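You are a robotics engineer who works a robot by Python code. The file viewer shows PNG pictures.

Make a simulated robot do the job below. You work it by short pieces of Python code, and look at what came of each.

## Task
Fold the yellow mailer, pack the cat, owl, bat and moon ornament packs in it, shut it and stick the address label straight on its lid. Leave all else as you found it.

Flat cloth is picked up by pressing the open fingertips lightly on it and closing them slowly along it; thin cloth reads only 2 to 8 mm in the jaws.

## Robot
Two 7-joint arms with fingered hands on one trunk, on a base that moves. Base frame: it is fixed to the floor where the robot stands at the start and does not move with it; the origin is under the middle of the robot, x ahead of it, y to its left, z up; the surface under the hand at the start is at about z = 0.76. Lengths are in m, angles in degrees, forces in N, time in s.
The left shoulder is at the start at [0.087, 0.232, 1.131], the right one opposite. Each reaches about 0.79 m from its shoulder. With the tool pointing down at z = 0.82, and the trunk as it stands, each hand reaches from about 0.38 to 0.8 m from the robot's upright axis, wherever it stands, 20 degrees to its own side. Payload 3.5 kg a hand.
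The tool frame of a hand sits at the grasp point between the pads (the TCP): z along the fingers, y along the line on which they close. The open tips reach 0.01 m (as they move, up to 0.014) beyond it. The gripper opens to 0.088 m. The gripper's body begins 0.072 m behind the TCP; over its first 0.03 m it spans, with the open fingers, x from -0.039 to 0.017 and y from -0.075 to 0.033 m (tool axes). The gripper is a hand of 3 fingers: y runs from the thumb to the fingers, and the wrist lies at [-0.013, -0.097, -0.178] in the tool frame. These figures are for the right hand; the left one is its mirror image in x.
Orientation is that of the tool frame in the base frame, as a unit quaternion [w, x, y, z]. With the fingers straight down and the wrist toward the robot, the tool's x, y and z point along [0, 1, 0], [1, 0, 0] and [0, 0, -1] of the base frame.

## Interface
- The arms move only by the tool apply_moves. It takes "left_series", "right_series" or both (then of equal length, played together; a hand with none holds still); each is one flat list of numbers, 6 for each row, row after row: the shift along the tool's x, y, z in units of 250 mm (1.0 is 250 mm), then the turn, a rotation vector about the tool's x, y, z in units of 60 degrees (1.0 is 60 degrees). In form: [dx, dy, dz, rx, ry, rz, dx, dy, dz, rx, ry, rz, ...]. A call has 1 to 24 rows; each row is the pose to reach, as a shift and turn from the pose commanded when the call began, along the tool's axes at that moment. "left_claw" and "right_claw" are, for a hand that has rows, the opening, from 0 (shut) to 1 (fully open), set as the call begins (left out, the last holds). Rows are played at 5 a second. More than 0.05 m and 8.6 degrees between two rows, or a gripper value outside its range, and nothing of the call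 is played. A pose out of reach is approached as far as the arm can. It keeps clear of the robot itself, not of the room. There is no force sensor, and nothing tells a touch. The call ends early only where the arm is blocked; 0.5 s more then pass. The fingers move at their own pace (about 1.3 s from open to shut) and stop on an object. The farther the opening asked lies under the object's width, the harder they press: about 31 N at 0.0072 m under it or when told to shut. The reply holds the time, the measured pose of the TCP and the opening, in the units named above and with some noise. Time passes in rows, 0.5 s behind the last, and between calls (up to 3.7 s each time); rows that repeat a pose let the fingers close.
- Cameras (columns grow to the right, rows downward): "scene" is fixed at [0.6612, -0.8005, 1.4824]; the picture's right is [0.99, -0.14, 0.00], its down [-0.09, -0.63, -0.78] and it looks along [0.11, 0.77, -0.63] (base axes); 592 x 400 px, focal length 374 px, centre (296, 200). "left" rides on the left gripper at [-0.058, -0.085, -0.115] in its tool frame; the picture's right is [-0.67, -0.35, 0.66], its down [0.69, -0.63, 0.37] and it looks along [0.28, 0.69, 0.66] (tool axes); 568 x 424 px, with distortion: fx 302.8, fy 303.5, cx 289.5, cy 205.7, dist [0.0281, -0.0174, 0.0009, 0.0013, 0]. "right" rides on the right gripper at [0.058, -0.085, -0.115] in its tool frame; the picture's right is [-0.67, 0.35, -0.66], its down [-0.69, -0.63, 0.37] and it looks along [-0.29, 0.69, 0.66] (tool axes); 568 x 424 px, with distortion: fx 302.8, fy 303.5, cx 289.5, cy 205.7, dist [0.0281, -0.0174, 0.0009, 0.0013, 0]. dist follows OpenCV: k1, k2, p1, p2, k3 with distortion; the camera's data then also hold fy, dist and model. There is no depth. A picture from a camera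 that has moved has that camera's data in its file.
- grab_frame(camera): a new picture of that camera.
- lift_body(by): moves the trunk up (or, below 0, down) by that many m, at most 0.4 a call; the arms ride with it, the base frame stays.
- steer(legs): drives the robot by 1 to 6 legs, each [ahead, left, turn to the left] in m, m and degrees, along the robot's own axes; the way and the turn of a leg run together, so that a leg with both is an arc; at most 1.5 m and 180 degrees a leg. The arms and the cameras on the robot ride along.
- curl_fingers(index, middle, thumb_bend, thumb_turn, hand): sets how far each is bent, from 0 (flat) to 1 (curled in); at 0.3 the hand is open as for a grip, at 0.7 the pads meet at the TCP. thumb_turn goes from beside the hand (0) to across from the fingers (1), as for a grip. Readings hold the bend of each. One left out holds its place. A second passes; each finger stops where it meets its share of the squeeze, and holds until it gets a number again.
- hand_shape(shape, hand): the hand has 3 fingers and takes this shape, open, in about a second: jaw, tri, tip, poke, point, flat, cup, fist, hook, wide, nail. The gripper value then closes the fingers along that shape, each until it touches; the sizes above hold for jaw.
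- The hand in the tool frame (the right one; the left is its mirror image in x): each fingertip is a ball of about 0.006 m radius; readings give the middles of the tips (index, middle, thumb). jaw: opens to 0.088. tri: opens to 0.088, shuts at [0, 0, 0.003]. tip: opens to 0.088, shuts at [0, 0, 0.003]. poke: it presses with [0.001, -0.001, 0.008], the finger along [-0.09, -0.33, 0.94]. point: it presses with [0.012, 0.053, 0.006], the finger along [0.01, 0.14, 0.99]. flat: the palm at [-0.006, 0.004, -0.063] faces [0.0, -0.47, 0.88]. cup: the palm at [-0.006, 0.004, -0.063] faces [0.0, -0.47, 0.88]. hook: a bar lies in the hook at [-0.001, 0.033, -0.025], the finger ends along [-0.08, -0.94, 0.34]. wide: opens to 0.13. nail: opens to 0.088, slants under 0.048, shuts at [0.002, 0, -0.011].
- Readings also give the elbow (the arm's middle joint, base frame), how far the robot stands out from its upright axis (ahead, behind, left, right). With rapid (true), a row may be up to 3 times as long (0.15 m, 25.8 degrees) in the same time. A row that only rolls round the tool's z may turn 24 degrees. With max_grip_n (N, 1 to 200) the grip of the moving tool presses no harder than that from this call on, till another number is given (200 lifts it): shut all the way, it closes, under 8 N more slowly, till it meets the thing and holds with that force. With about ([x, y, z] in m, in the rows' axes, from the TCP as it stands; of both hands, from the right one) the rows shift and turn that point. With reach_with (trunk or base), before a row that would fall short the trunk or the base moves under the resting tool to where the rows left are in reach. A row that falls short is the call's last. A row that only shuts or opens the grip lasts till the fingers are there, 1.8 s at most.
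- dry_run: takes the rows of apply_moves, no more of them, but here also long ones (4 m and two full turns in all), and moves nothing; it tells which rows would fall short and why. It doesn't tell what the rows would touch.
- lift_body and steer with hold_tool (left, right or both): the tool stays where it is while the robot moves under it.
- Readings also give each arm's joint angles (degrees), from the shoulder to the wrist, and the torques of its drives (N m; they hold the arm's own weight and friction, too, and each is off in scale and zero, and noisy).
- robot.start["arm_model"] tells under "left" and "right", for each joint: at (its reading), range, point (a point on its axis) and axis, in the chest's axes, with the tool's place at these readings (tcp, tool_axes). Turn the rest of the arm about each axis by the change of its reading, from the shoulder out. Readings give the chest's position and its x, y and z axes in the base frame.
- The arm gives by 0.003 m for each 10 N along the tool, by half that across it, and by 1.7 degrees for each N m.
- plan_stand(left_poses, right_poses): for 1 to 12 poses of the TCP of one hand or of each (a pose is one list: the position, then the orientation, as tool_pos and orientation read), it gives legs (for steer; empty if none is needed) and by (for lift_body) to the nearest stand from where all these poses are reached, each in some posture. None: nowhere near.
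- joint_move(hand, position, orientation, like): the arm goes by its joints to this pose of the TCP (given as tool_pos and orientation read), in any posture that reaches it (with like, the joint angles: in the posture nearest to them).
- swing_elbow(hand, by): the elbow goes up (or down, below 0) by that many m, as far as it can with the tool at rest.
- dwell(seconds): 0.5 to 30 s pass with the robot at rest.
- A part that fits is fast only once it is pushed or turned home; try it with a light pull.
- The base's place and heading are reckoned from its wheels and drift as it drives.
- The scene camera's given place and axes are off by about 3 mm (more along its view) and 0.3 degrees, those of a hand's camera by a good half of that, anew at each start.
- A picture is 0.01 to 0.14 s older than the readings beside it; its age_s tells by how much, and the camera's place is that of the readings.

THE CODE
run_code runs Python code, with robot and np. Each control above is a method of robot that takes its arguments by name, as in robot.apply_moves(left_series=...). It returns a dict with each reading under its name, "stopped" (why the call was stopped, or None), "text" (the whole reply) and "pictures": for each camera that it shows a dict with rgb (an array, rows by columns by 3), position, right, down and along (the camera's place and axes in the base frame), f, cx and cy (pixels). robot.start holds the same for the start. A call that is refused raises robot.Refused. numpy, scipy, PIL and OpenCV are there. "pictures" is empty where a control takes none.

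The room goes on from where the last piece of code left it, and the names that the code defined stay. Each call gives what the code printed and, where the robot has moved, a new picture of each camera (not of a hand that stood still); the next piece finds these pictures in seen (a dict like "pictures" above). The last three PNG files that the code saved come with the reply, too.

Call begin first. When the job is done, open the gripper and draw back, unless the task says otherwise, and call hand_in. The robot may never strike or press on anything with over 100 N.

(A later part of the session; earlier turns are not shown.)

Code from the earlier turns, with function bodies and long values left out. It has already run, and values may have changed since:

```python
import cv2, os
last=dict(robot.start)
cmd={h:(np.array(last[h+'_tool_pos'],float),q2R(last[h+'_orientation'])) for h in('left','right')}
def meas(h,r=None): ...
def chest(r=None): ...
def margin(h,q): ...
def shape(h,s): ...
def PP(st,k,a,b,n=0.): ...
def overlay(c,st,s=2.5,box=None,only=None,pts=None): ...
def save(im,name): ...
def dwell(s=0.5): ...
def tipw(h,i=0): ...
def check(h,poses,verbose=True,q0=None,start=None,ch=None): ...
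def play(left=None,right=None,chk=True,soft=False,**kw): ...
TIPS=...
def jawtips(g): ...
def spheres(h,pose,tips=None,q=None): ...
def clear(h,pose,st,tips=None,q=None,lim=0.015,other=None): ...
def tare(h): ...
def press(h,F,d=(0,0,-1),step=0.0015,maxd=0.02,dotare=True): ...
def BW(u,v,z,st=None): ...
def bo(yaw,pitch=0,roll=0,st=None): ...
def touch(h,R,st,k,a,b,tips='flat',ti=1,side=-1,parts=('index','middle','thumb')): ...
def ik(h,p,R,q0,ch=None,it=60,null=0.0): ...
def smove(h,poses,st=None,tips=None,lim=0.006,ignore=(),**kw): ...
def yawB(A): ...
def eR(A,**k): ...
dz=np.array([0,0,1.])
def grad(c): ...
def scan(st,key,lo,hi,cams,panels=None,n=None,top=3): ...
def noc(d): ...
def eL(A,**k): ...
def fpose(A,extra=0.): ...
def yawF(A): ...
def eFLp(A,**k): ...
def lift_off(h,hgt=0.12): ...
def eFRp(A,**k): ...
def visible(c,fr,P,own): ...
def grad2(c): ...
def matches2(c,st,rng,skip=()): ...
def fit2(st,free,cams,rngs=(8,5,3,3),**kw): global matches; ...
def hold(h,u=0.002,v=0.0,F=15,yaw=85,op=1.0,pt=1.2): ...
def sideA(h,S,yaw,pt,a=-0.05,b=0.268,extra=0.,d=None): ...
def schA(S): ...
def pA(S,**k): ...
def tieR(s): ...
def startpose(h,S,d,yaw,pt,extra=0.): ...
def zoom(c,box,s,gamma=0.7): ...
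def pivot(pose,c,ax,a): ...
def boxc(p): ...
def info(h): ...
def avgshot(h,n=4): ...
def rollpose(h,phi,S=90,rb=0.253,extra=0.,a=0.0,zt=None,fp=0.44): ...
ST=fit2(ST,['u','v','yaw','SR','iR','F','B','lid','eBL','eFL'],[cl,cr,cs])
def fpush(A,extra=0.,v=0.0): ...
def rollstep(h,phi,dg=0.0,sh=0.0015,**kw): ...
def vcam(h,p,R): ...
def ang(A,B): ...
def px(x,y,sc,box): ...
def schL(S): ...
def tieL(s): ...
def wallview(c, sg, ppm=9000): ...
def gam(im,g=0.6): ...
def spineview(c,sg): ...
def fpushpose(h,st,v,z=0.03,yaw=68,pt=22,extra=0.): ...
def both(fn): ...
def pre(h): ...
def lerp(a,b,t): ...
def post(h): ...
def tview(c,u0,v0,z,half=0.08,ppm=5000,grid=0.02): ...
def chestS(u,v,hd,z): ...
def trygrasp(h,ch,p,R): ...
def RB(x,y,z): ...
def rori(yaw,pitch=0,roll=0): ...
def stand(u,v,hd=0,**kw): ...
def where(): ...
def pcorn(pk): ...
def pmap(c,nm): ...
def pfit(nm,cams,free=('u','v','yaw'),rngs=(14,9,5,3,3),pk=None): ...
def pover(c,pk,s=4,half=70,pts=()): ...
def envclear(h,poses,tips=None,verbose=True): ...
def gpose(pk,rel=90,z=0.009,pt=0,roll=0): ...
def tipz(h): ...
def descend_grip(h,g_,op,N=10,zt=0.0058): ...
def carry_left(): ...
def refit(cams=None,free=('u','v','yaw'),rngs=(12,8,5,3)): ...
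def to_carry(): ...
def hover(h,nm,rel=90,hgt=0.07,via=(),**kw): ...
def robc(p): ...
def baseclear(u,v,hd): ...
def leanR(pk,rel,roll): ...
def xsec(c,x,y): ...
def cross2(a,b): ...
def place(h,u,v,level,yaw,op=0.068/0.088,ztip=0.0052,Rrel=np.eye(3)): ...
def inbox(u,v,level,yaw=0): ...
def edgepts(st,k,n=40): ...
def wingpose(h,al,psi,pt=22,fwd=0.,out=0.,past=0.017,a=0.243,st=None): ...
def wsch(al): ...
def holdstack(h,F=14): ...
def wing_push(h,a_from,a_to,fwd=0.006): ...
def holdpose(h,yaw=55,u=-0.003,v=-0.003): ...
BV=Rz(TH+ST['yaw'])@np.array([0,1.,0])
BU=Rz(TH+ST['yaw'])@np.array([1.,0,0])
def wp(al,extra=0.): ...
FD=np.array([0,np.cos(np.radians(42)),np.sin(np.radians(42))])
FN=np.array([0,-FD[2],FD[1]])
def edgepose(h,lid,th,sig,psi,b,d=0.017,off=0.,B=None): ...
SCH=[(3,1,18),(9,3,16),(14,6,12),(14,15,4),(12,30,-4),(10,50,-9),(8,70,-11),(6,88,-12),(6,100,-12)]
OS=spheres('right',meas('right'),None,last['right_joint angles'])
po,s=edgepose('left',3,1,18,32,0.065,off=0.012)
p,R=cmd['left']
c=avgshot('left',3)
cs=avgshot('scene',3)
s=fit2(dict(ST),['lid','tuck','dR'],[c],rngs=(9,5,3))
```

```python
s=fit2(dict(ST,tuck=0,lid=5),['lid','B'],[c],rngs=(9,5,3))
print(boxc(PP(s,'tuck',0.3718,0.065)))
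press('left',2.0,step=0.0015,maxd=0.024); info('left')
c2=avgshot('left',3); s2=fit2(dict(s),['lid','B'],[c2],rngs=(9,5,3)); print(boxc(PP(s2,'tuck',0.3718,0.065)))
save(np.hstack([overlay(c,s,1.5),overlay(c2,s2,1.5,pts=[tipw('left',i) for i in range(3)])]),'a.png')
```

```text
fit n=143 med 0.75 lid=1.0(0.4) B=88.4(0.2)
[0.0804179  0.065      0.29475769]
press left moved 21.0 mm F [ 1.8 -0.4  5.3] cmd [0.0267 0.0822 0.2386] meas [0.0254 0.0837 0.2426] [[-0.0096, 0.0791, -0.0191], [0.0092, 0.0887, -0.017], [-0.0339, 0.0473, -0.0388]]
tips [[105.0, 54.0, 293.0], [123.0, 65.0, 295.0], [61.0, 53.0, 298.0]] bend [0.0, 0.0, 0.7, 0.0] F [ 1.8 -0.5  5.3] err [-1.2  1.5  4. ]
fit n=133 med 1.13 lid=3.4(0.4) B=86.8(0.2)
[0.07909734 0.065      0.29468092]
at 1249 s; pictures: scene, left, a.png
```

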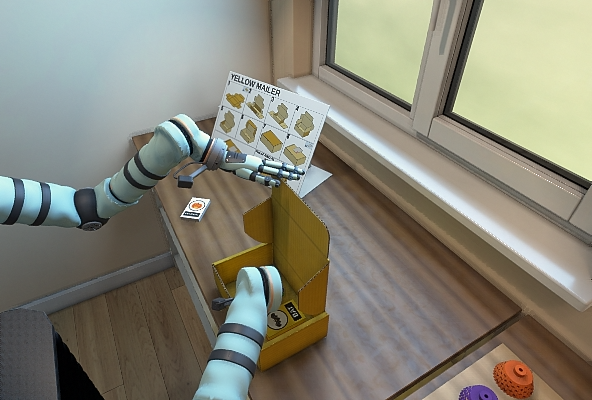

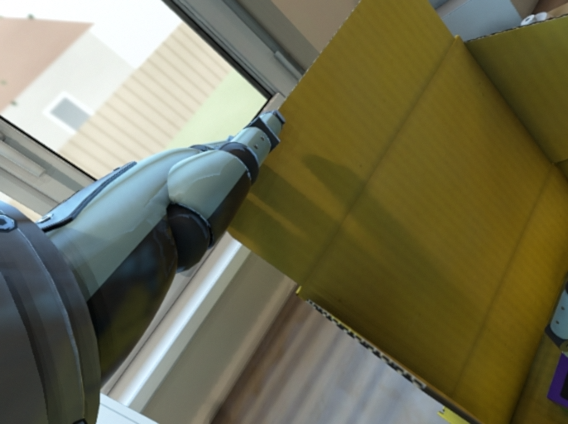

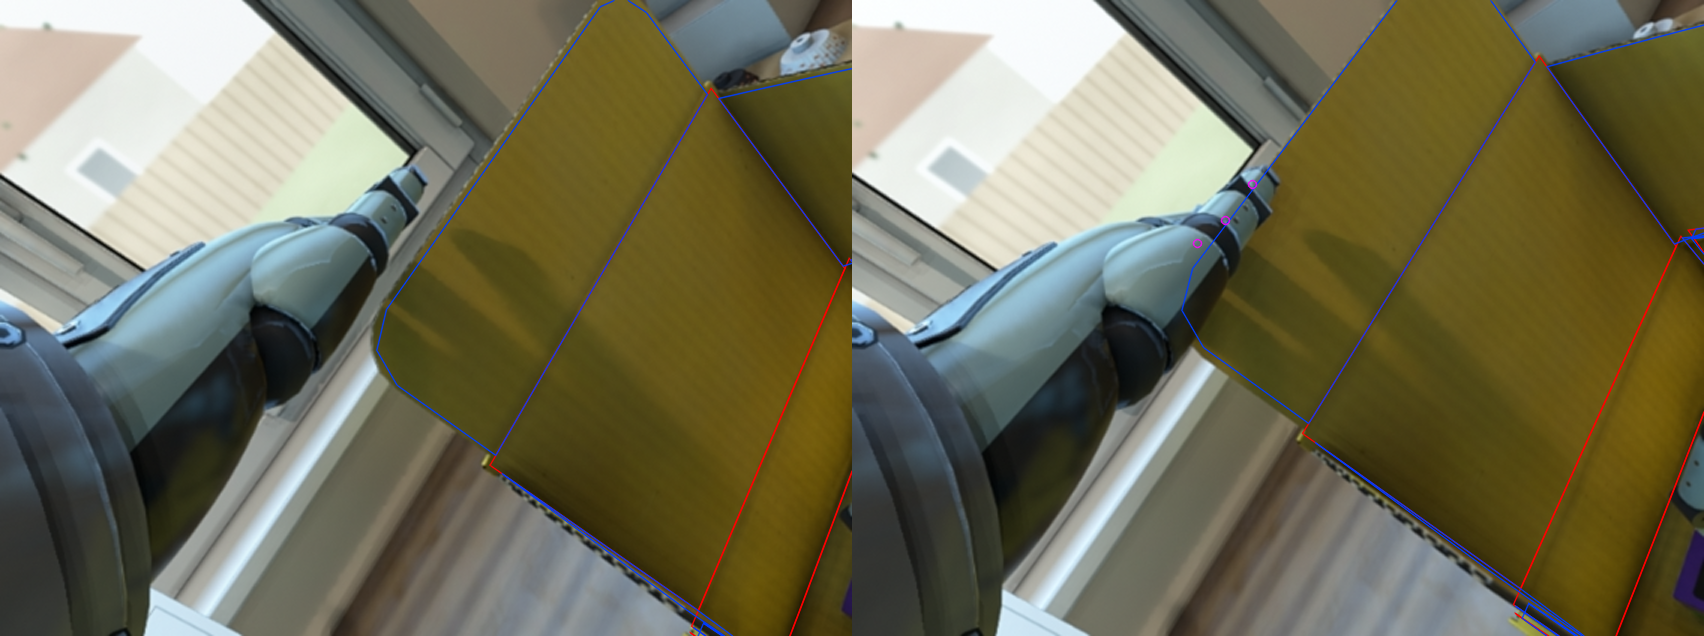

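```python
E0=PP(s2,'tuck',0.3718,0.06); CT=cmd['left'][1].T@(E0-cmd['left'][0]); print(CT)
def ep(al,th,sig,psi=32,off=0.):
    s=dict(ST,B=87.5,lid=al+2.5,tuck=th); R=bo(-psi,42-sig)
    return (PP(s,'tuck',0.3718,0.06)-R@(CT+off*FN),R),s
seq=[(6,2,16),(11,5,12),(11,15,4),(9,30,-4)]
play(left=[ep(*x)[0] for x in seq],step=0.004,dang=1.5,quiet=True); dwell(0.5); info('left'); info('right')
c=avgshot('left',3); cs=avgshot('scene',3); s=fit2(ep(*seq[-1])[1],['lid','tuck'],[c,cs],rngs=(12,8,5,3))
save(np.hstack([overlay(c,s,1.5),cv2.resize(overlay(cs,s,3,box=(180,130,380,342)),(600,636))]),'a.png')
```

```text
[-0.01760004  0.05698832 -0.03601216]
tips [[34.0, 52.0, 292.0], [51.0, 63.0, 293.0], [-10.0, 52.0, 280.0]] bend [0.0, 0.0, 0.7, 0.0] F [ 8.4 -3.6 18.4] err [-4.   0.2  8.3]
tips [[18.0, 40.0, 29.0], [29.0, 32.0, 30.0], [-31.0, -35.0, 30.0]] bend [0.34, 0.33, 0.38, 0.98] F [ 0.5 -1.3 11.4] err [-2.3  2.   7.4]
fit n=476 med 0.78 lid=14.6(0.1) tuck=13.9(0.5)
at 1258 s; pictures: scene, left, a.png
```

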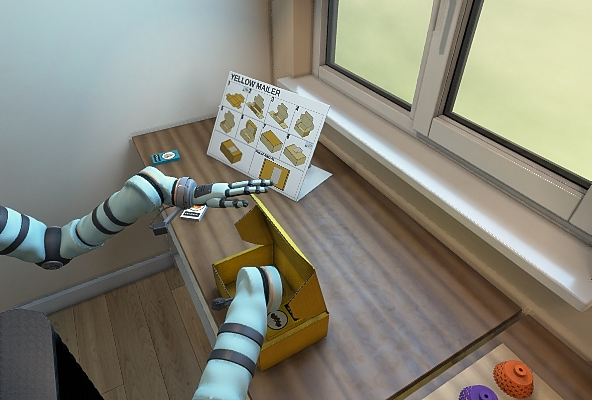

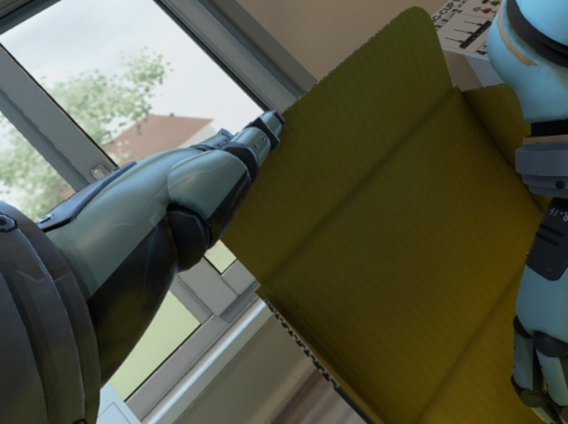

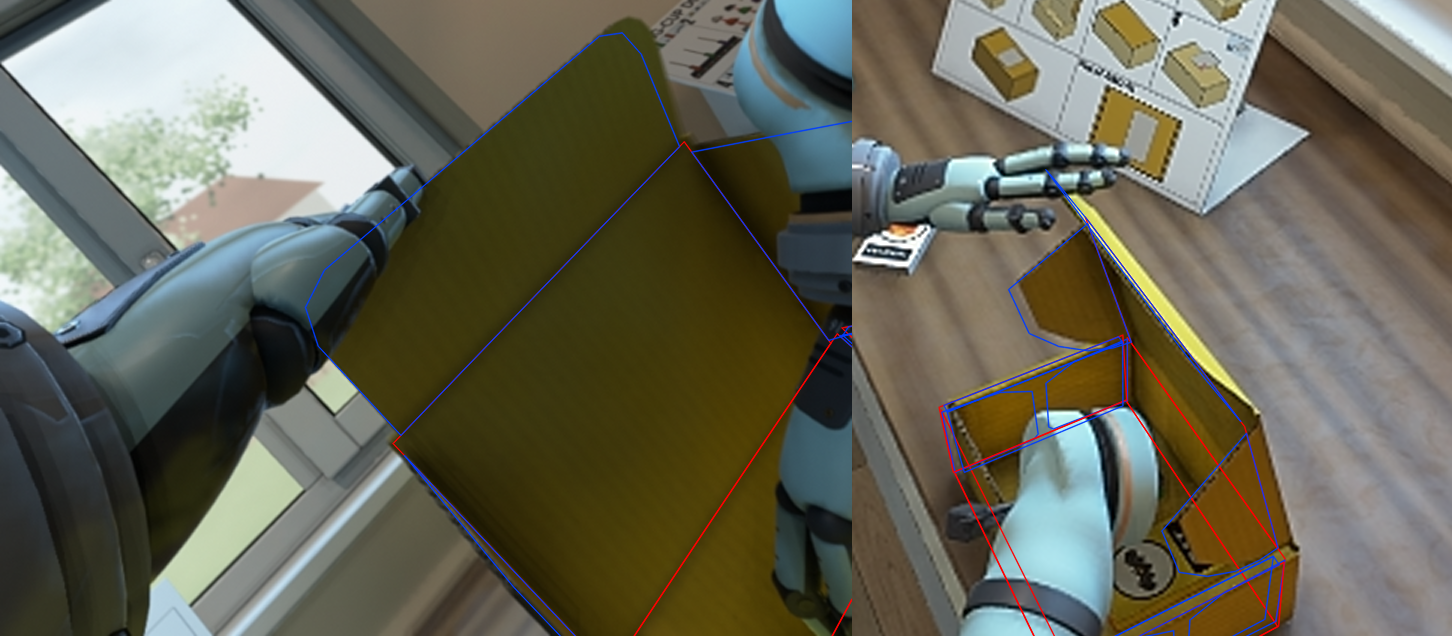

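```python
seq=[(7,42,-8),(5,55,-10),(4,70,-11)]
play(left=[ep(*x)[0] for x in seq],step=0.004,dang=1.5,quiet=True); dwell(0.5); info('left'); info('right')
c=avgshot('left',3); cs=avgshot('scene',3); s=fit2(dict(ep(*seq[-1])[1],tuck=66),['lid','tuck'],[c],rngs=(14,10,8,5,3))
save(np.hstack([overlay(c,s,1.5),cv2.resize(overlay(cs,s,3,box=(180,130,380,342)),(600,636))]),'a.png')
```

```text
tips [[24.0, 53.0, 252.0], [40.0, 65.0, 258.0], [-19.0, 51.0, 237.0]] bend [0.0, 0.0, 0.7, 0.0] F [15.3 -5.   7.2] err [-2.9  0.5  0.9]
tips [[18.0, 38.0, 29.0], [30.0, 30.0, 29.0], [-30.0, -37.0, 28.0]] bend [0.34, 0.33, 0.39, 0.97] F [-2.6 -2.2 13.8] err [-1.5  0.6  6.7]
fit n=135 med 0.90 lid=7.4(0.2) tuck=72.6(0.4)
at 1264 s; pictures: scene, left, a.png
```

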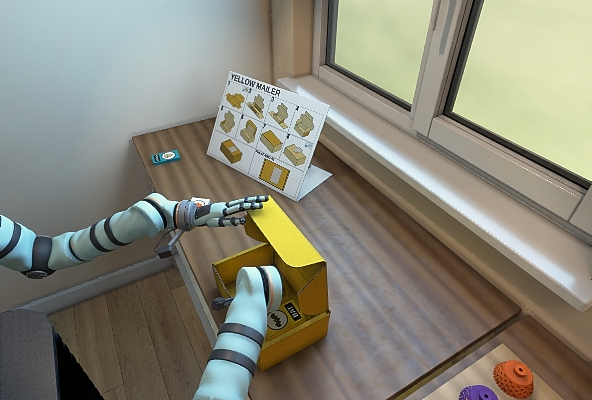

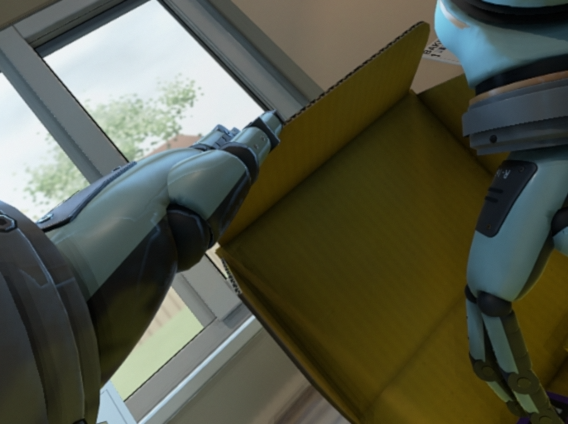

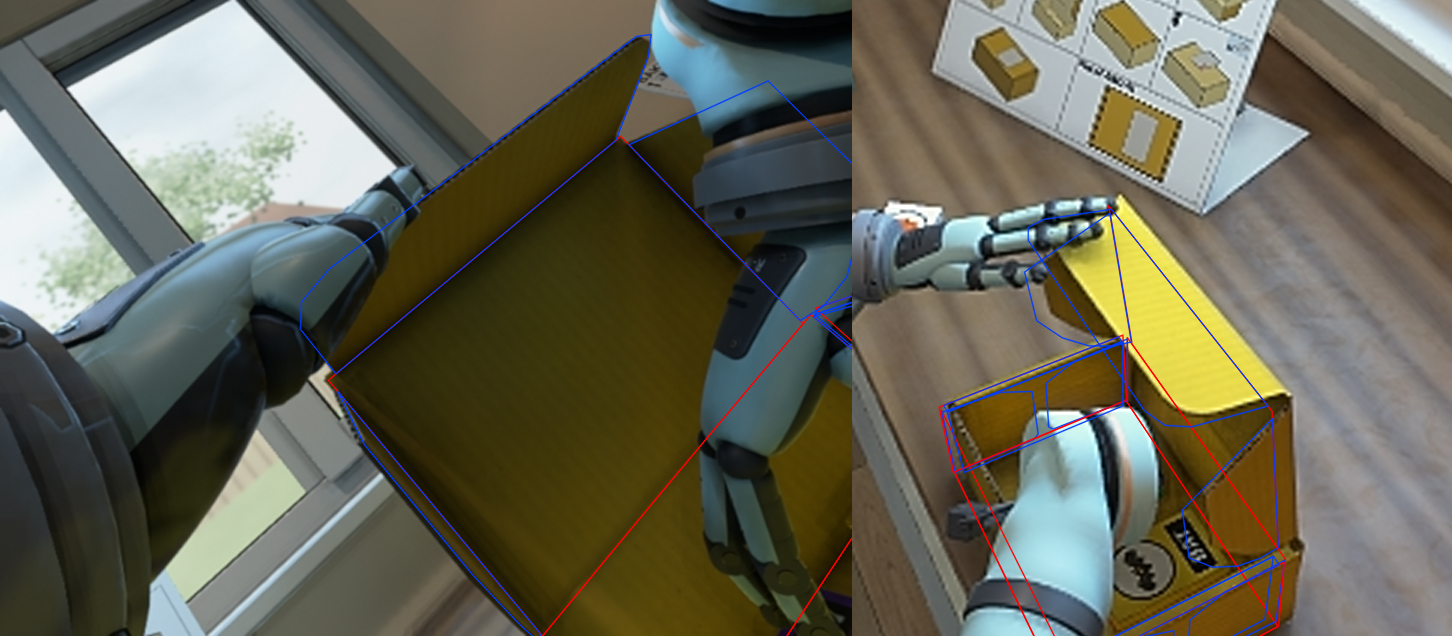

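```python
seq=[(3,84,-12),(2,95,-12)]
play(left=[ep(*x)[0] for x in seq],step=0.004,dang=1.5,quiet=True); dwell(0.5); info('left')
c1=avgshot('left',3); s1=fit2(dict(ep(*seq[-1])[1],tuck=98),['lid','tuck'],[c1],rngs=(14,10,8,5,3))
seq=[(2,80,-11),(2,65,-8),(2,55,-5)]
play(left=[ep(*x)[0] for x in seq]+[ep(2,55,-5,off=0.01)[0]],step=0.005,dang=2,quiet=True); dwell(1.0); info('left')
c=avgshot('left',3); s=fit2(dict(ST,B=87,lid=3,tuck=65),['lid','tuck','B'],[c],rngs=(14,10,8,5,3))
save(np.hstack([overlay(c1,s1,1.5),overlay(c,s,1.5)]),'a.png')
```

```text
tips [[30.0, 54.0, 223.0], [46.0, 67.0, 229.0], [-13.0, 53.0, 209.0]] bend [0.0, 0.0, 0.7, 0.0] F [14.3 -4.6  4.9] err [-0.8  1.8  0.8]
fit n=134 med 0.40 lid=5.6(0.2) tuck=98.7(0.7)
tips [[39.0, 54.0, 280.0], [58.0, 66.0, 283.0], [-3.0, 52.0, 268.0]] bend [0.01, 0.0, 0.7, 0.0] F [14.1 -4.2  3.7] err [-0.3  0.7  1.5]
fit n=159 med 0.78 lid=2.3(1.0) tuck=65.8(0.5) B=86.4(0.5)
at 1275 s; pictures: scene, left, a.png
```

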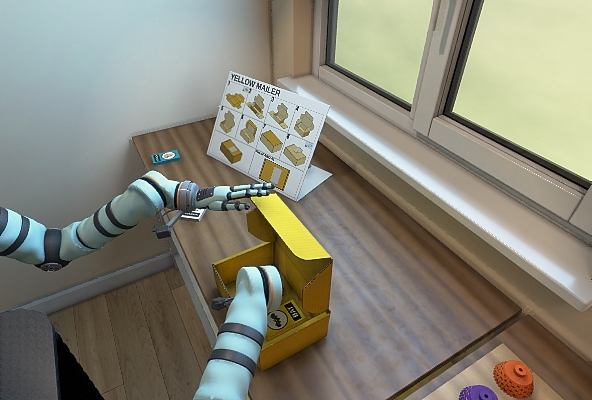

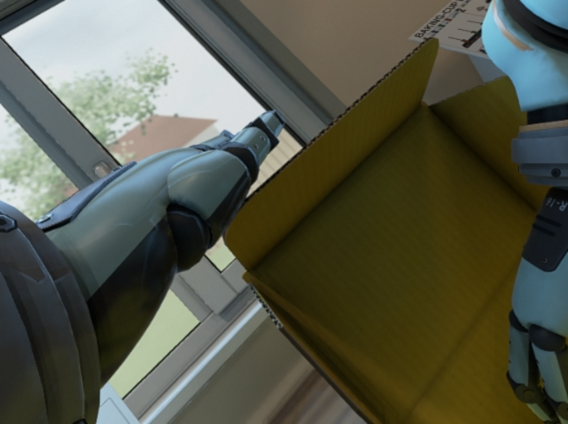

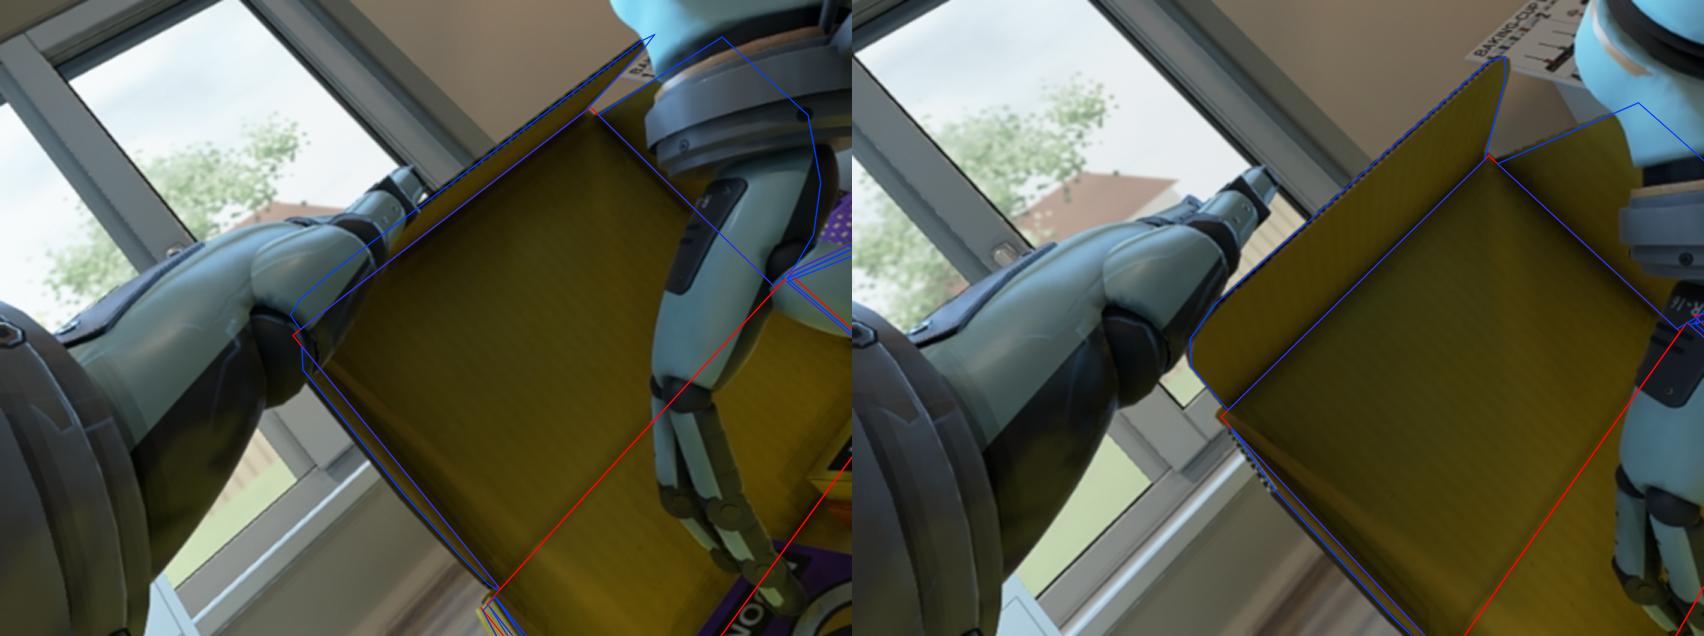

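```python
ST.update(tuck=66,B=86,lid=2.7)
p,R=cmd['left']
smove('left',[(p+0.015*dz,R),(p+0.015*dz+0.13*BV-0.03*BU,R),(BW(-0.05,0.23,0.15),bo(-45,22))],tips='flat',lim=0.002,quiet=True)
p,R=cmd['right']; play(right=[(p+0.018*dz,R)],step=0.008,quiet=True)
p,R=cmd['right']
smove('right',[(BW(-0.012,-0.003,0.075),R),(BW(-0.03,-0.003,0.105),R),(BW(-0.11,-0.03,0.125),R),(BW(-0.13,-0.08,0.13),bo(30,15))],tips='jaw',lim=0.003,quiet=True)
shape('flat','right') if False else None
```

```text
at 1283 s; pictures: scene, right, left
```

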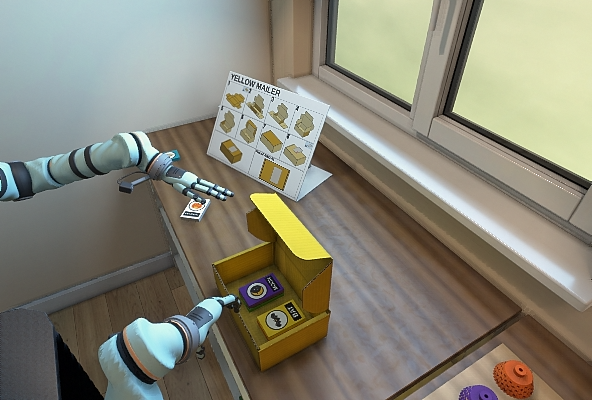

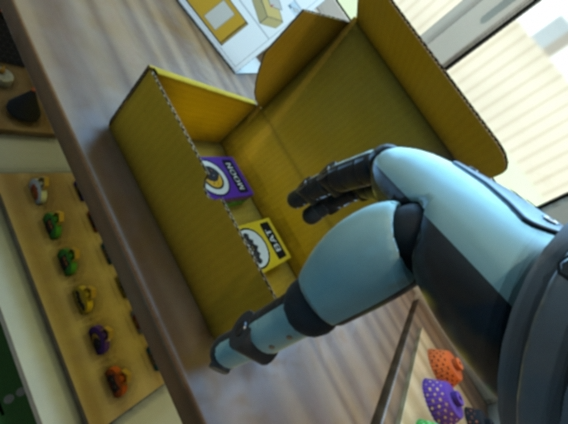

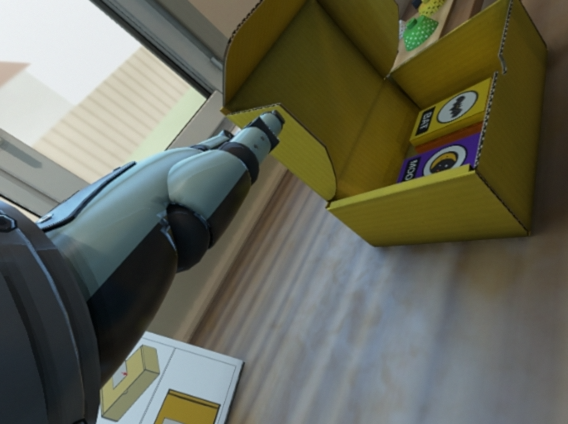

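```python
cams=refit(free=('u','v','yaw','B','lid','tuck','dL','dR','F'),rngs=(9,6,4,3))
save(np.hstack([overlay(c,ST,1.5) for c in cams]),'a.png')
res=[]
q0=np.array(last['left_joint angles'])
chs={'now':chest(),'-0.55':chestS(-0.55,-0.03,2,1.148),'-0.5':chestS(-0.5,-0.03,2,1.148)}
import itertools,time
t0=time.time()
for tips,yaw,pitch,roll,vc in itertools.product(('flat','point','shut'),(-45,-60,-75,-90),(0,15,30,45),(-80,-50,-25,0,25),(0.095,0.08,0.06)):
    R=bo(yaw,pitch,roll); po,need,part,ab=touch('left',R,ST,'B',0.076+0.035,vc,tips,0,-1,parts=('index','middle'))
    if need>0.010 or ab[1]>vc+0.012: continue
    cl=clear('left',po,ST,tips,None,0.006); cl={k:v for k,v in cl.items() if not(k.split('-')[0] in('index','middle') and k.split('-')[1] in('B','eBL','SL','iL','pL') and v>=-1)}
    if cl: continue
    out=[]
    for n,ch in chs.items():
        q,e=ik('left',*po,q0,ch,it=45,null=0.15)
        out.append(round(margin('left',q)) if e<0.002 else -1)
    if max(out)>=10: res.append((tips,yaw,pitch,roll,vc,part,round(ab[1],3),out))
print(time.time()-t0)
for r in res: print(r)
```

```text
fit n=737 med 0.82 u=-27.5(0.2) v=-12.5(0.1) yaw=1.5(0.1) B=86.0(0.4) lid=1.9(0.8) tuck=67.7(0.4) dL=86.4(0.4) dR=90.4(2.5) F=90.9(0.2)
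3.8136606216430664
at 1283 s; pictures: a.png
```

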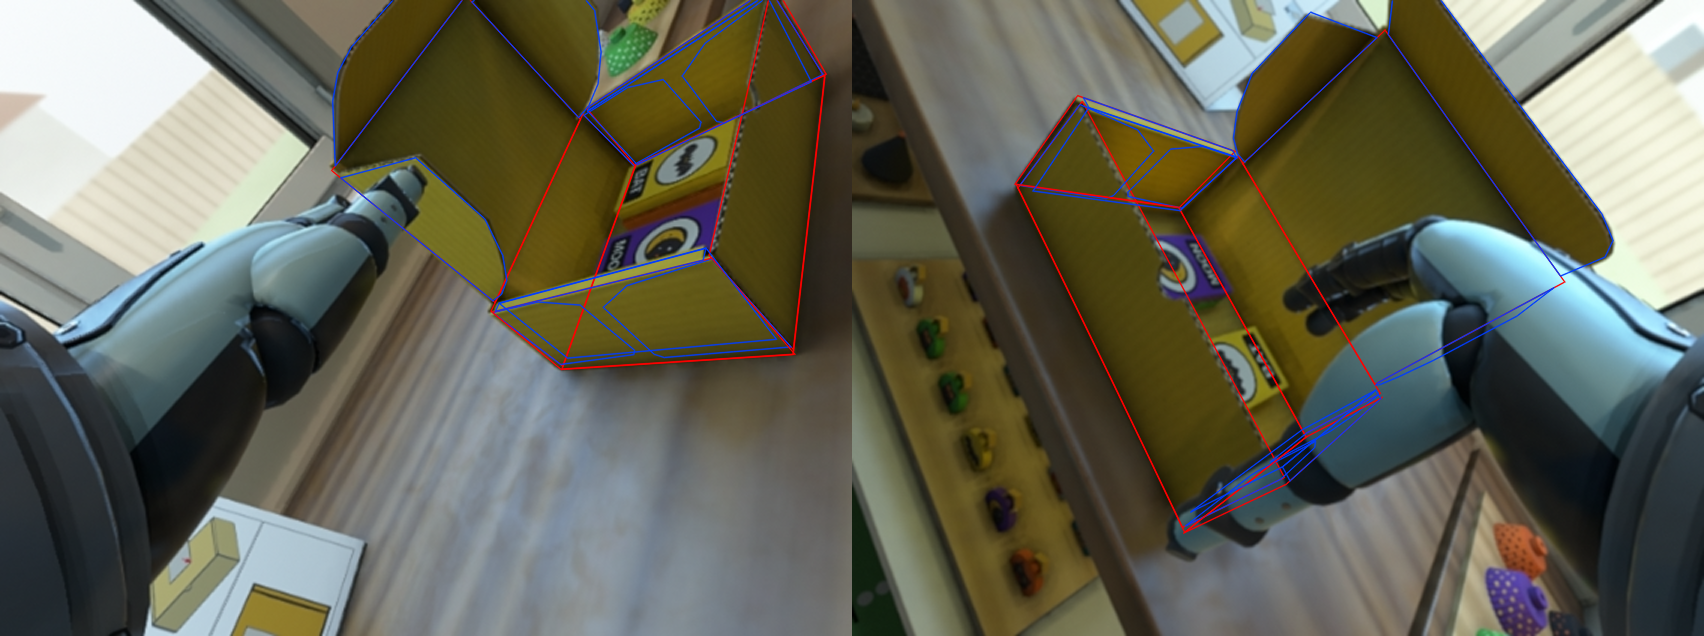

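```python
ST['dR']=82
res=[]; t0=time.time(); cnt={}
TIPS['hookA']=[[0.005,0.030,0.005],[-0.009,0.032,0.006],[0.033,0.048,-0.04]]
for tips,yaw,pitch,roll,vc,zc in itertools.product(('flat','point','jaw','shut'),(20,0,-20,-40,-60,-80,-95),(-15,0,15,30),(-90,-70,-45,-20,0),(0.095,0.075),(0.04,)):
    R=bo(yaw,pitch,roll); po,need,part,ab=touch('left',R,ST,'B',0.076+zc,vc,tips,0,-1,parts=('index','middle'))
    if need>0.014 or ab[1]>vc+0.014: cnt['need']=cnt.get('need',0)+1; continue
    cl=clear('left',po,ST,tips,None,0.004); cl={k:v for k,v in cl.items() if not(k.split('-')[0] in('index','middle') and k.split('-')[1] in('B','eBL','SL','iL','pL','base') and v>=-2)}
    if cl:
        for k in cl: cnt[k]=cnt.get(k,0)+1
        continue
    out=[]
    for n,ch in chs.items():
        q,e=ik('left',*po,q0,ch,it=45,null=0.15)
        out.append(round(margin('left',q)) if e<0.002 else -1)
    res.append((tips,yaw,pitch,roll,vc,part,round(ab[1],3),out,boxc(po[0]+po[1]@np.array([.013,-.097,-.178])).round(2)))
print(time.time()-t0,cnt)
for r in res:
    if max(r[7])>0: print(r)
print(len(res))
```

```text
16.264333963394165 {'need': 448, 'thumb-SL': 267, 'thumb-eBL': 273, 'thumb-pL': 117, 'thumb-iL': 209, 'thumb-dL': 106, 'wrist-table': 155, 'thumb-B': 317, 'thumb-lid': 82, 'index-lid': 111, 'index-dL': 55, 'palm-lid': 129, 'palm-dL': 124, 'palm-table': 28, 'wrist-dL': 48, 'wrist-tuck': 19, 'middle-lid': 34, 'middle-dL': 20, 'thumb-eFL': 22, 'cam-dL': 33, 'thumb-table': 10, 'wrist-lid': 15, 'wrist-SL': 2, 'wrist-pL': 2, 'cam-F': 2, 'cam-SL': 1, 'cam-pL': 1, 'cam-iL': 1, 'cam-lid': 4}
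('jaw', -20, -15, -70, 0.095, 'index', np.float64(0.095), [-1, -1, 40], array([0.07, 0.32, 0.09]))
('jaw', -20, -15, -70, 0.075, 'index', np.float64(0.075), [-1, -1, 41], array([0.07, 0.3 , 0.09]))
('jaw', -20, -15, -45, 0.095, 'index', np.float64(0.095), [-1, 50, 54], array([0.05, 0.28, 0.18]))
('jaw', -20, 0, -70, 0.095, 'index', np.float64(0.095), [-1, 39, 43], array([0.01, 0.31, 0.08]))
('jaw', -20, 0, -45, 0.095, 'index', np.float64(0.095), [46, 52, 57], array([-0.  ,  0.28,  0.15]))
('jaw', -40, -15, -45, 0.095, 'index', np.float64(0.095), [-1, -1, 43], array([0.12, 0.28, 0.18]))
('jaw', -40, -15, -45, 0.075, 'index', np.float64(0.075), [-1, -1, 44], array([0.12, 0.26, 0.18]))
('jaw', -40, -15, -20, 0.095, 'index', np.float64(0.095), [9, 53, 61], array([0.07, 0.22, 0.23]))
('jaw', -40, 0, -70, 0.095, 'index', np.float64(0.095), [-1, -1, 26], array([0.09, 0.32, 0.08]))
('jaw', -40, 0, -70, 0.075, 'index', np.float64(0.075), [-1, -1, 30], array([0.09, 0.3 , 0.08]))
('jaw', -40, 0, -45, 0.095, 'index', np.float64(0.095), [-1, 38, 48], array([0.06, 0.3 , 0.15]))
('jaw', -40, 0, -45, 0.075, 'index', np.float64(0.075), [-1, 40, 50], array([0.06, 0.28, 0.15]))
('jaw', -40, 15, -70, 0.095, 'index', np.float64(0.095), [-1, 26, 40], array([0.03, 0.32, 0.07]))
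('jaw', -40, 15, -45, 0.095, 'index', np.float64(0.095), [29, 45, 50], array([0.01, 0.3 , 0.12]))
('jaw', -60, -15, -20, 0.095, 'index', np.float64(0.095), [-1, 18, 51], array([0.12, 0.22, 0.23]))
('jaw', -60, -15, -20, 0.075, 'index', np.float64(0.075), [-1, 17, 52], array([0.12, 0.2 , 0.23]))
('jaw', -60, 0, -45, 0.095, 'index', np.float64(0.095), [-1, -1, 19], array([0.13, 0.29, 0.15]))
('jaw', -60, 0, -45, 0.075, 'index', np.float64(0.075), [-1, -1, 22], array([0.13, 0.27, 0.15]))
('jaw', -60, 0, -20, 0.095, 'index', np.float64(0.095), [-1, 42, 54], array([0.08, 0.26, 0.2 ]))
('jaw', -60, 15, -45, 0.095, 'index', np.float64(0.095), [-1, -1, 43], array([0.09, 0.31, 0.12]))
('jaw', -60, 15, -45, 0.075, 'index', np.float64(0.075), [-1, -1, 43], array([0.09, 0.29, 0.12]))
('jaw', -60, 30, -70, 0.095, 'index', np.float64(0.095), [-1, -1, 37], array([0.05, 0.32, 0.05]))
('jaw', -80, -15, -20, 0.095, 'index', np.float64(0.095), [-1, -1, 30], array([0.16, 0.2 , 0.23]))
('jaw', -80, -15, -20, 0.075, 'index', np.float64(0.075), [-1, -1, 28], array([0.16, 0.18, 0.23]))
('jaw', -80, 0, -20, 0.095, 'index', np.float64(0.095), [-1, -1, 38], array([0.14, 0.25, 0.2 ]))
('jaw', -80, 0, -20, 0.075, 'index', np.float64(0.075), [-1, -1, 38], array([0.14, 0.23, 0.2 ]))
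('jaw', -80, 15, -20, 0.095, 'index', np.float64(0.095), [-1, -1, 40], array([0.12, 0.29, 0.16]))
('jaw', -80, 15, -20, 0.075, 'index', np.float64(0.075), [-1, -1, 41], array([0.12, 0.27, 0.16]))
('shut', -80, -15, -20, 0.095, 'index', np.float64(0.095), [-1, -1, 9], array([0.16, 0.16, 0.22]))
141
at 1283 s; pictures: none, as the robot has not moved
```

```python
q0=np.array(last['left_joint angles'])
for yaw,pitch,roll,vc in ((-25,0,-45,0.09),(-30,5,-45,0.09),(-30,0,-40,0.088),(-30,0,-45,0.085),(-20,0,-45,0.09),(-30,-5,-35,0.09)):
    R=bo(yaw,pitch,roll); po,need,part,ab=touch('left',R,ST,'B',0.076+0.035,vc,'jaw',0,-1,parts=('index','middle'))
    q,e=ik('left',*po,q0,None,it=45,null=0.15)
    print(yaw,pitch,roll,vc,round(need,4),part,ab.round(3),round(e,4),round(margin('left',q)),q.round(),clear('left',po,ST,'jaw',q,0.015),[boxc(po[0]+R@(np.array(t)*[-1,1,1])).round(3) for t in TIPS['jaw']])
JT=jawtips(0.060)
def thpose(al,th,d,B=87,yaw=15,pitch=25,b=0.062,off=0.,tips=None):
    s=dict(ST,B=B,lid=al+90-B,tuck=th); R=bo(yaw,pitch); tl=np.array((tips or JT)[2])
    return (PP(s,'tuck',0.3718-d,b,-0.0075-off)-R@tl,R),s
CL=[(-2,67,0.017),(0,82,0.0185),(5,94,0.020),(15,97,0.0215),(30,98,0.023),(45,100,0.025),(55,104,0.0265),(61,105,0.027),(66,104,0.028),(69,103,0.028)]
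q=np.array(last['right_joint angles']); st0=cmd['right']
for al,th,d in CL:
    po,s=thpose(al,th,d); ok,q=check('right',[po],verbose=False,q0=q,start=st0); st0=po
    print(al,th,ok,round(margin('right',q)),q.round(),boxc(PP(s,'tuck',0.3718,0.06)).round(3),clear('right',po,s,JT,q,0.015))
```

```text
-25 0 -45 0.09 0.007 index [0.111 0.09 ] 0.0 40 [ 53.  21. -13.  42. 104. -75.   2.] {'index-B': 0, 'index-eBL': 5, 'middle-B': 6, 'thumb-SL': 9, 'index-SL': 9, 'index-lid': 11, 'thumb-eFL': 12, 'index-pL': 12, 'index-dL': 12, 'middle-eBL': 13, 'thumb-eBL': 14, 'index-iL': 15} [array([0.085, 0.09 , 0.033]), array([0.09 , 0.098, 0.023]), array([-0.002,  0.136,  0.031])]
-30 5 -45 0.09 0.007 index [0.111 0.09 ] 0.0 38 [ 53.  20.  -9.  40. 105. -76.  -5.] {'index-B': 0, 'index-eBL': 5, 'middle-B': 6, 'index-SL': 8, 'index-lid': 11, 'thumb-SL': 11, 'index-pL': 12, 'index-dL': 12, 'thumb-eFL': 14, 'middle-eBL': 14, 'index-iL': 14} [array([0.085, 0.09 , 0.033]), array([0.091, 0.097, 0.023]), array([-0.001,  0.138,  0.024])]
-30 0 -40 0.088 0.007 index [0.111 0.088] 0.0 37 [ 56.  21. -14.  39. 103. -78.  -2.] {'index-B': 0, 'index-eBL': 5, 'middle-B': 7, 'index-SL': 7, 'index-lid': 8, 'index-dL': 9, 'index-pL': 11, 'palm-SL': 13, 'index-iL': 14, 'palm-B': 15, 'middle-eBL': 15, 'thumb-SL': 15, 'palm-pL': 15} [array([0.085, 0.088, 0.033]), array([0.091, 0.096, 0.024]), array([0.002, 0.141, 0.031])]
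-30 0 -45 0.085 0.007 index [0.111 0.085] 0.0 27 [ 59.  19.  -9.  29. 105. -81.  -6.] {'index-B': 0, 'middle-B': 6, 'index-eBL': 6, 'index-SL': 9, 'index-lid': 10, 'index-dL': 11, 'thumb-SL': 12, 'palm-SL': 13, 'index-pL': 13, 'palm-B': 14, 'palm-eBL': 15} [array([0.085, 0.085, 0.033]), array([0.091, 0.092, 0.023]), array([0.002, 0.138, 0.031])]
-20 0 -45 0.09 0.007 index [0.111 0.09 ] 0.0 46 [ 48.  23. -16.  52. 101. -68.   8.] {'index-B': 0, 'thumb-SL': 1, 'index-eBL': 3, 'thumb-eFL': 4, 'middle-B': 5, 'index-SL': 6, 'index-pL': 9, 'thumb-iL': 9, 'index-lid': 10, 'thumb-eBL': 10, 'middle-eBL': 11, 'index-dL': 11, 'index-iL': 12, 'middle-SL': 14, 'palm-SL': 15} [array([0.085, 0.09 , 0.033]), array([0.09 , 0.098, 0.023]), array([-0.006,  0.128,  0.031])]
-30 -5 -35 0.09 0.007 index [0.111 0.09 ] 0.0 35 [ 60.  22. -19.  37. 102. -80.   0.] {'index-B': 0, 'middle-B': 7, 'index-eBL': 7, 'index-lid': 8, 'index-dL': 8, 'index-SL': 10, 'index-pL': 13, 'palm-SL': 14} [array([0.085, 0.09 , 0.033]), array([0.092, 0.099, 0.025]), array([0.005, 0.148, 0.038])]
-2 67 True 36 [ 74.  13. -40.  81.  37. -86.  73.] [0.02  0.06  0.253] {'thumb-tuck': 0}
0 82 True 36 [ 72.  13. -42.  84.  35. -87.  75.] [0.009 0.06  0.233] {'thumb-tuck': 1}
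5 94 True 37 [ 69.  14. -43.  87.  34. -88.  77.] [-0.004  0.06   0.211] {'thumb-tuck': 1}
15 97 True 37 [ 66.  14. -45.  92.  33. -91.  80.] [-0.025  0.06   0.191] {'thumb-tuck': 1, 'index-lid': 15, 'index-tuck': 15}
30 98 True 37 [ 61.  14. -48.  98.  29. -94.  83.] [-0.05   0.06   0.159] {'thumb-tuck': 1, 'index-lid': 12, 'index-tuck': 13}
45 100 True 37 [ 57.  14. -51. 100.  25. -93.  86.] [-0.065  0.06   0.121] {'thumb-tuck': 1, 'index-lid': 10, 'middle-lid': 13}
55 104 True 37 [ 54.  14. -54.  99.  21. -90.  87.] [-0.066  0.06   0.093] {'thumb-tuck': 0, 'index-lid': 7, 'middle-lid': 9}
61 105 True 37 [ 53.  14. -55.  99.  19. -88.  87.] [-0.066  0.06   0.077] {'thumb-tuck': 1, 'index-lid': 4, 'middle-lid': 5}
66 104 True 37 [ 52.  14. -56.  98.  17. -87.  88.] [-0.067  0.06   0.065] {'index-lid': 1, 'thumb-tuck': 1, 'middle-lid': 2, 'thumb-F': 11}
69 103 True 37 [ 51.  14. -56.  97.  16. -86.  88.] [-0.067  0.06   0.057] {'index-lid': -2, 'middle-lid': 0, 'thumb-tuck': 0, 'thumb-F': 3}
at 1283 s; pictures: none, as the robot has not moved
```

```python
shape('left','jaw'); dwell(1.5); print(last['left_fingertips'],last['left_bend'])
R=bo(-27,0,-45); pb=touch('left',R,ST,'B',0.076+0.035,0.09,'jaw',0,-1,parts=('index','middle'))[0]
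path=[(pb[0]+0.08*BV+0.04*dz-0.02*BU,R),(pb[0]+0.055*BV+0.01*BU,R),(pb[0]+0.01*BU,R)]
envclear('left',path,'jaw')
smove('left',path,tips='jaw',lim=0.005,quiet=True,step=0.02,lc=1.0); dwell(0.8); tare('left'); info('left')
c=avgshot('left',3); cr=avgshot('right',3)
save(np.hstack([overlay(c,ST,1.5,pts=[tipw('left',i) for i in range(3)]),overlay(cr,ST,1.5)]),'a.png')
```

```text
left jaw [0.29, 0.29, 0.32, 0.91] [[-0.0044, 0.0507, 0.0013], [0.0086, 0.0519, 0.0028], [-0.0091, -0.0436, 0.0023]] 0.0826
[[-0.005, 0.0505, 0.0021], [0.0088, 0.0501, 0.003], [0.0001, -0.0496, 0.0007]] [0.3, 0.3, 0.35, 0.97]
env left {'wall': 0.553, 'card': 0.178, 'disp': 0.468, 'elbow': 0.429} [ 59.  21. -17.  29. 112. -75.  -7.]
tips [[96.0, 91.0, 35.0], [100.0, 99.0, 24.0], [9.0, 140.0, 31.0]] bend [0.3, 0.3, 0.35, 0.97] F [0. 0. 0.] err [-0.5  1.3  0.8]
at 1290 s; pictures: scene, left, a.png
```

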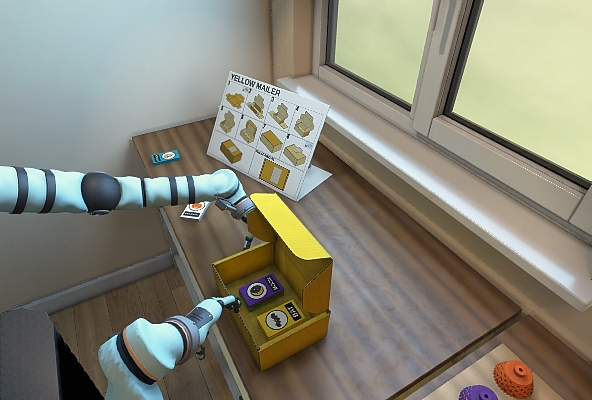

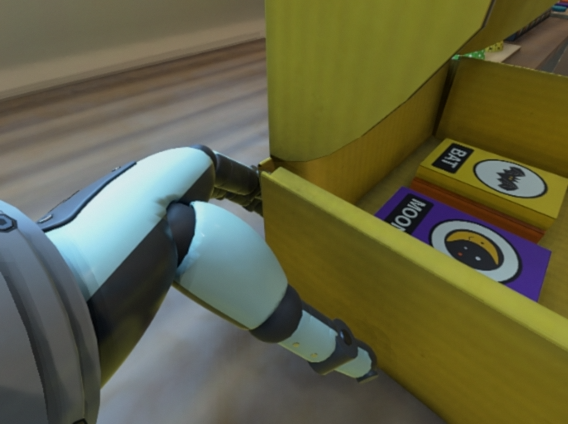

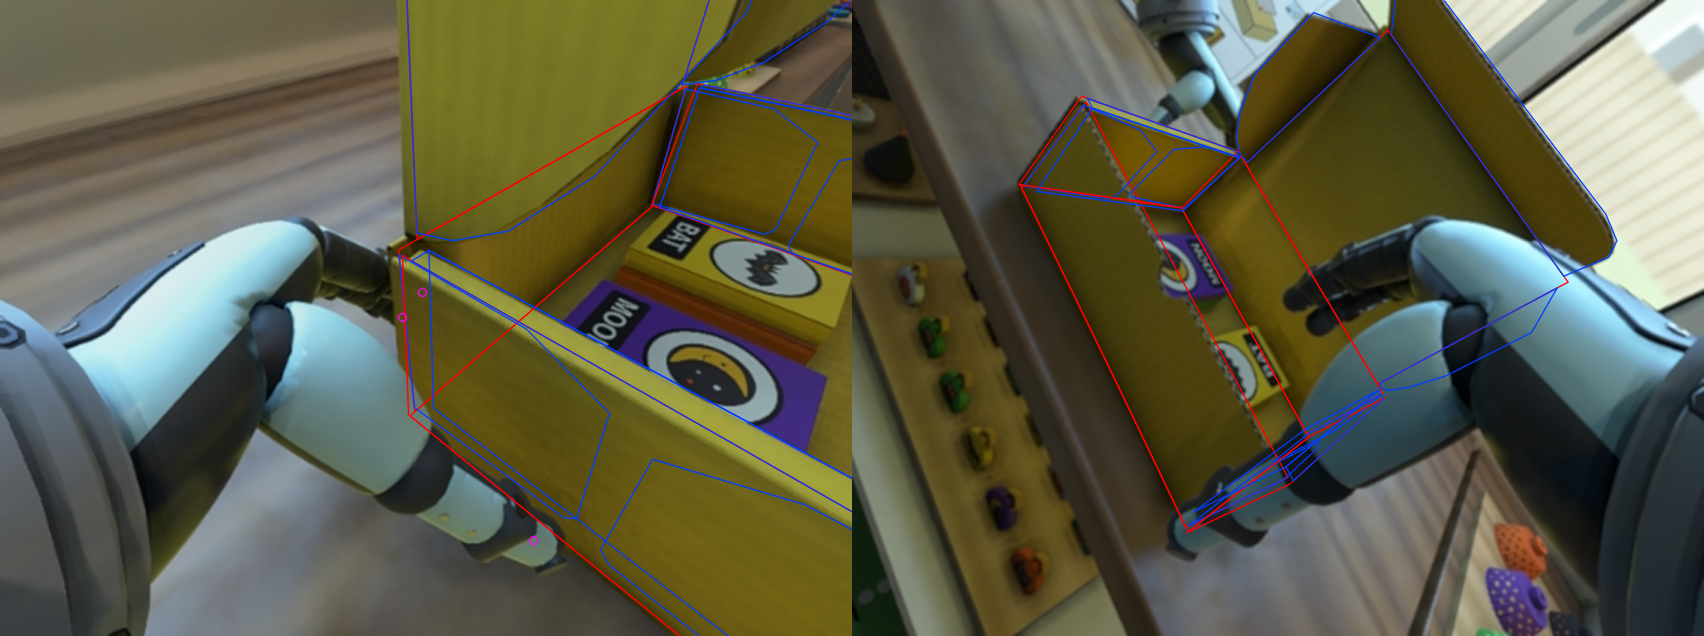

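```python
play(left=[(pb[0]+0.002*BU,pb[1])],step=0.004,quiet=True); info('left')
po,s=thpose(-2,67,0.018,B=86,off=0.010)
p,R=cmd['right']
smove('right',[(BW(-0.12,-0.02,0.22),po[1]),(BW(-0.07,0.05,0.31),po[1]),(po[0]+0.025*dz,po[1]),po],tips=JT,lim=0.005,quiet=True,step=0.025,rc=0.68); dwell(0.8); tare('right'); info('right'); print(last['right_fingertips'])
c=avgshot('left',3); cr=avgshot('right',3); cs=avgshot('scene',2)
save(np.hstack([overlay(c,ST,1.5),overlay(cr,ST,1.5,pts=[tipw('right',i) for i in range(3)])]),'a.png')
```

```text
tips [[88.0, 90.0, 34.0], [91.0, 99.0, 24.0], [0.0, 139.0, 31.0]] bend [0.3, 0.3, 0.35, 0.97] F [-1.6  1.   0.9] err [-1.2  0.8  0.9]
tips [[106.0, 89.0, 291.0], [109.0, 74.0, 292.0], [42.0, 66.0, 262.0]] bend [0.43, 0.43, 0.43, 0.99] F [0. 0. 0.] err [-2.1  3.9  0.8]
[[0.0057, 0.0363, 0.0035], [-0.0091, 0.0358, 0.0026], [-0.0001, -0.0371, 0.0019]]
at 1296 s; pictures: scene, right, left, a.png
```

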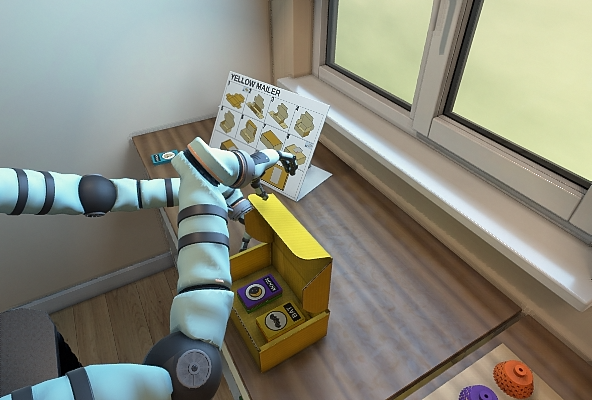

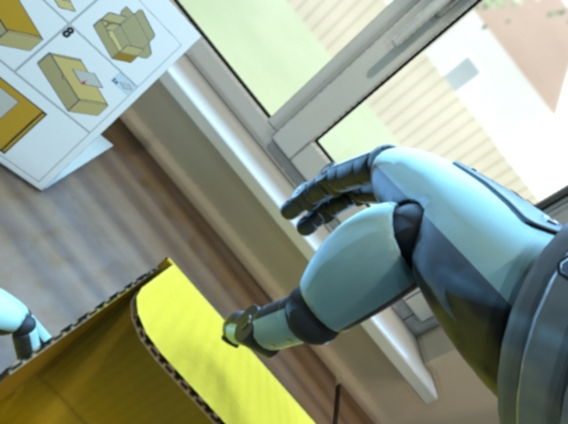

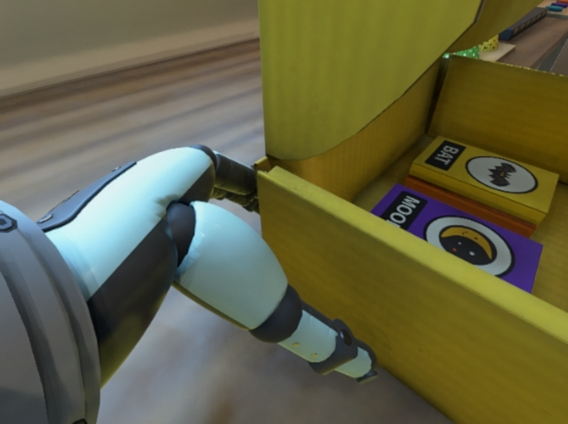

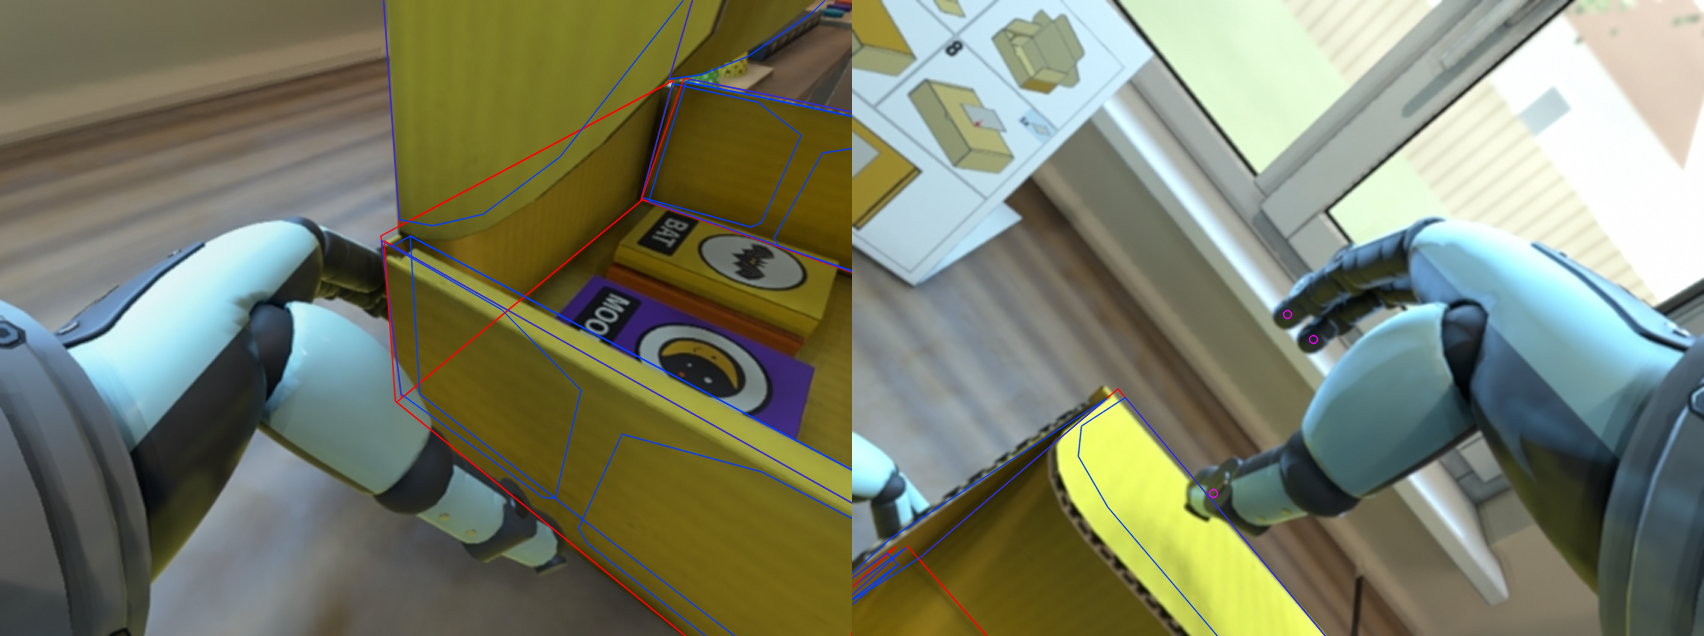

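```python
s=fit2(dict(ST,u=ST['u']-0.003,B=87),['u','v','yaw','B','lid','tuck','dL'],[c,cr],rngs=(18,12,8,5,3))
save(np.hstack([overlay(c,s,1.5),overlay(cr,s,1.5,pts=[tipw('right',i) for i in range(3)])]),'a.png')
save(overlay(cs,s,4,box=(180,160,380,390)),'b.png')
```

```text
fit n=284 med 0.67 u=-28.7(0.2) v=-10.1(0.2) yaw=3.6(0.1) B=86.6(0.3) lid=0.7(0.5) tuck=71.0(0.5) dL=92.3(0.8)
at 1296 s; pictures: a.png, b.png
```

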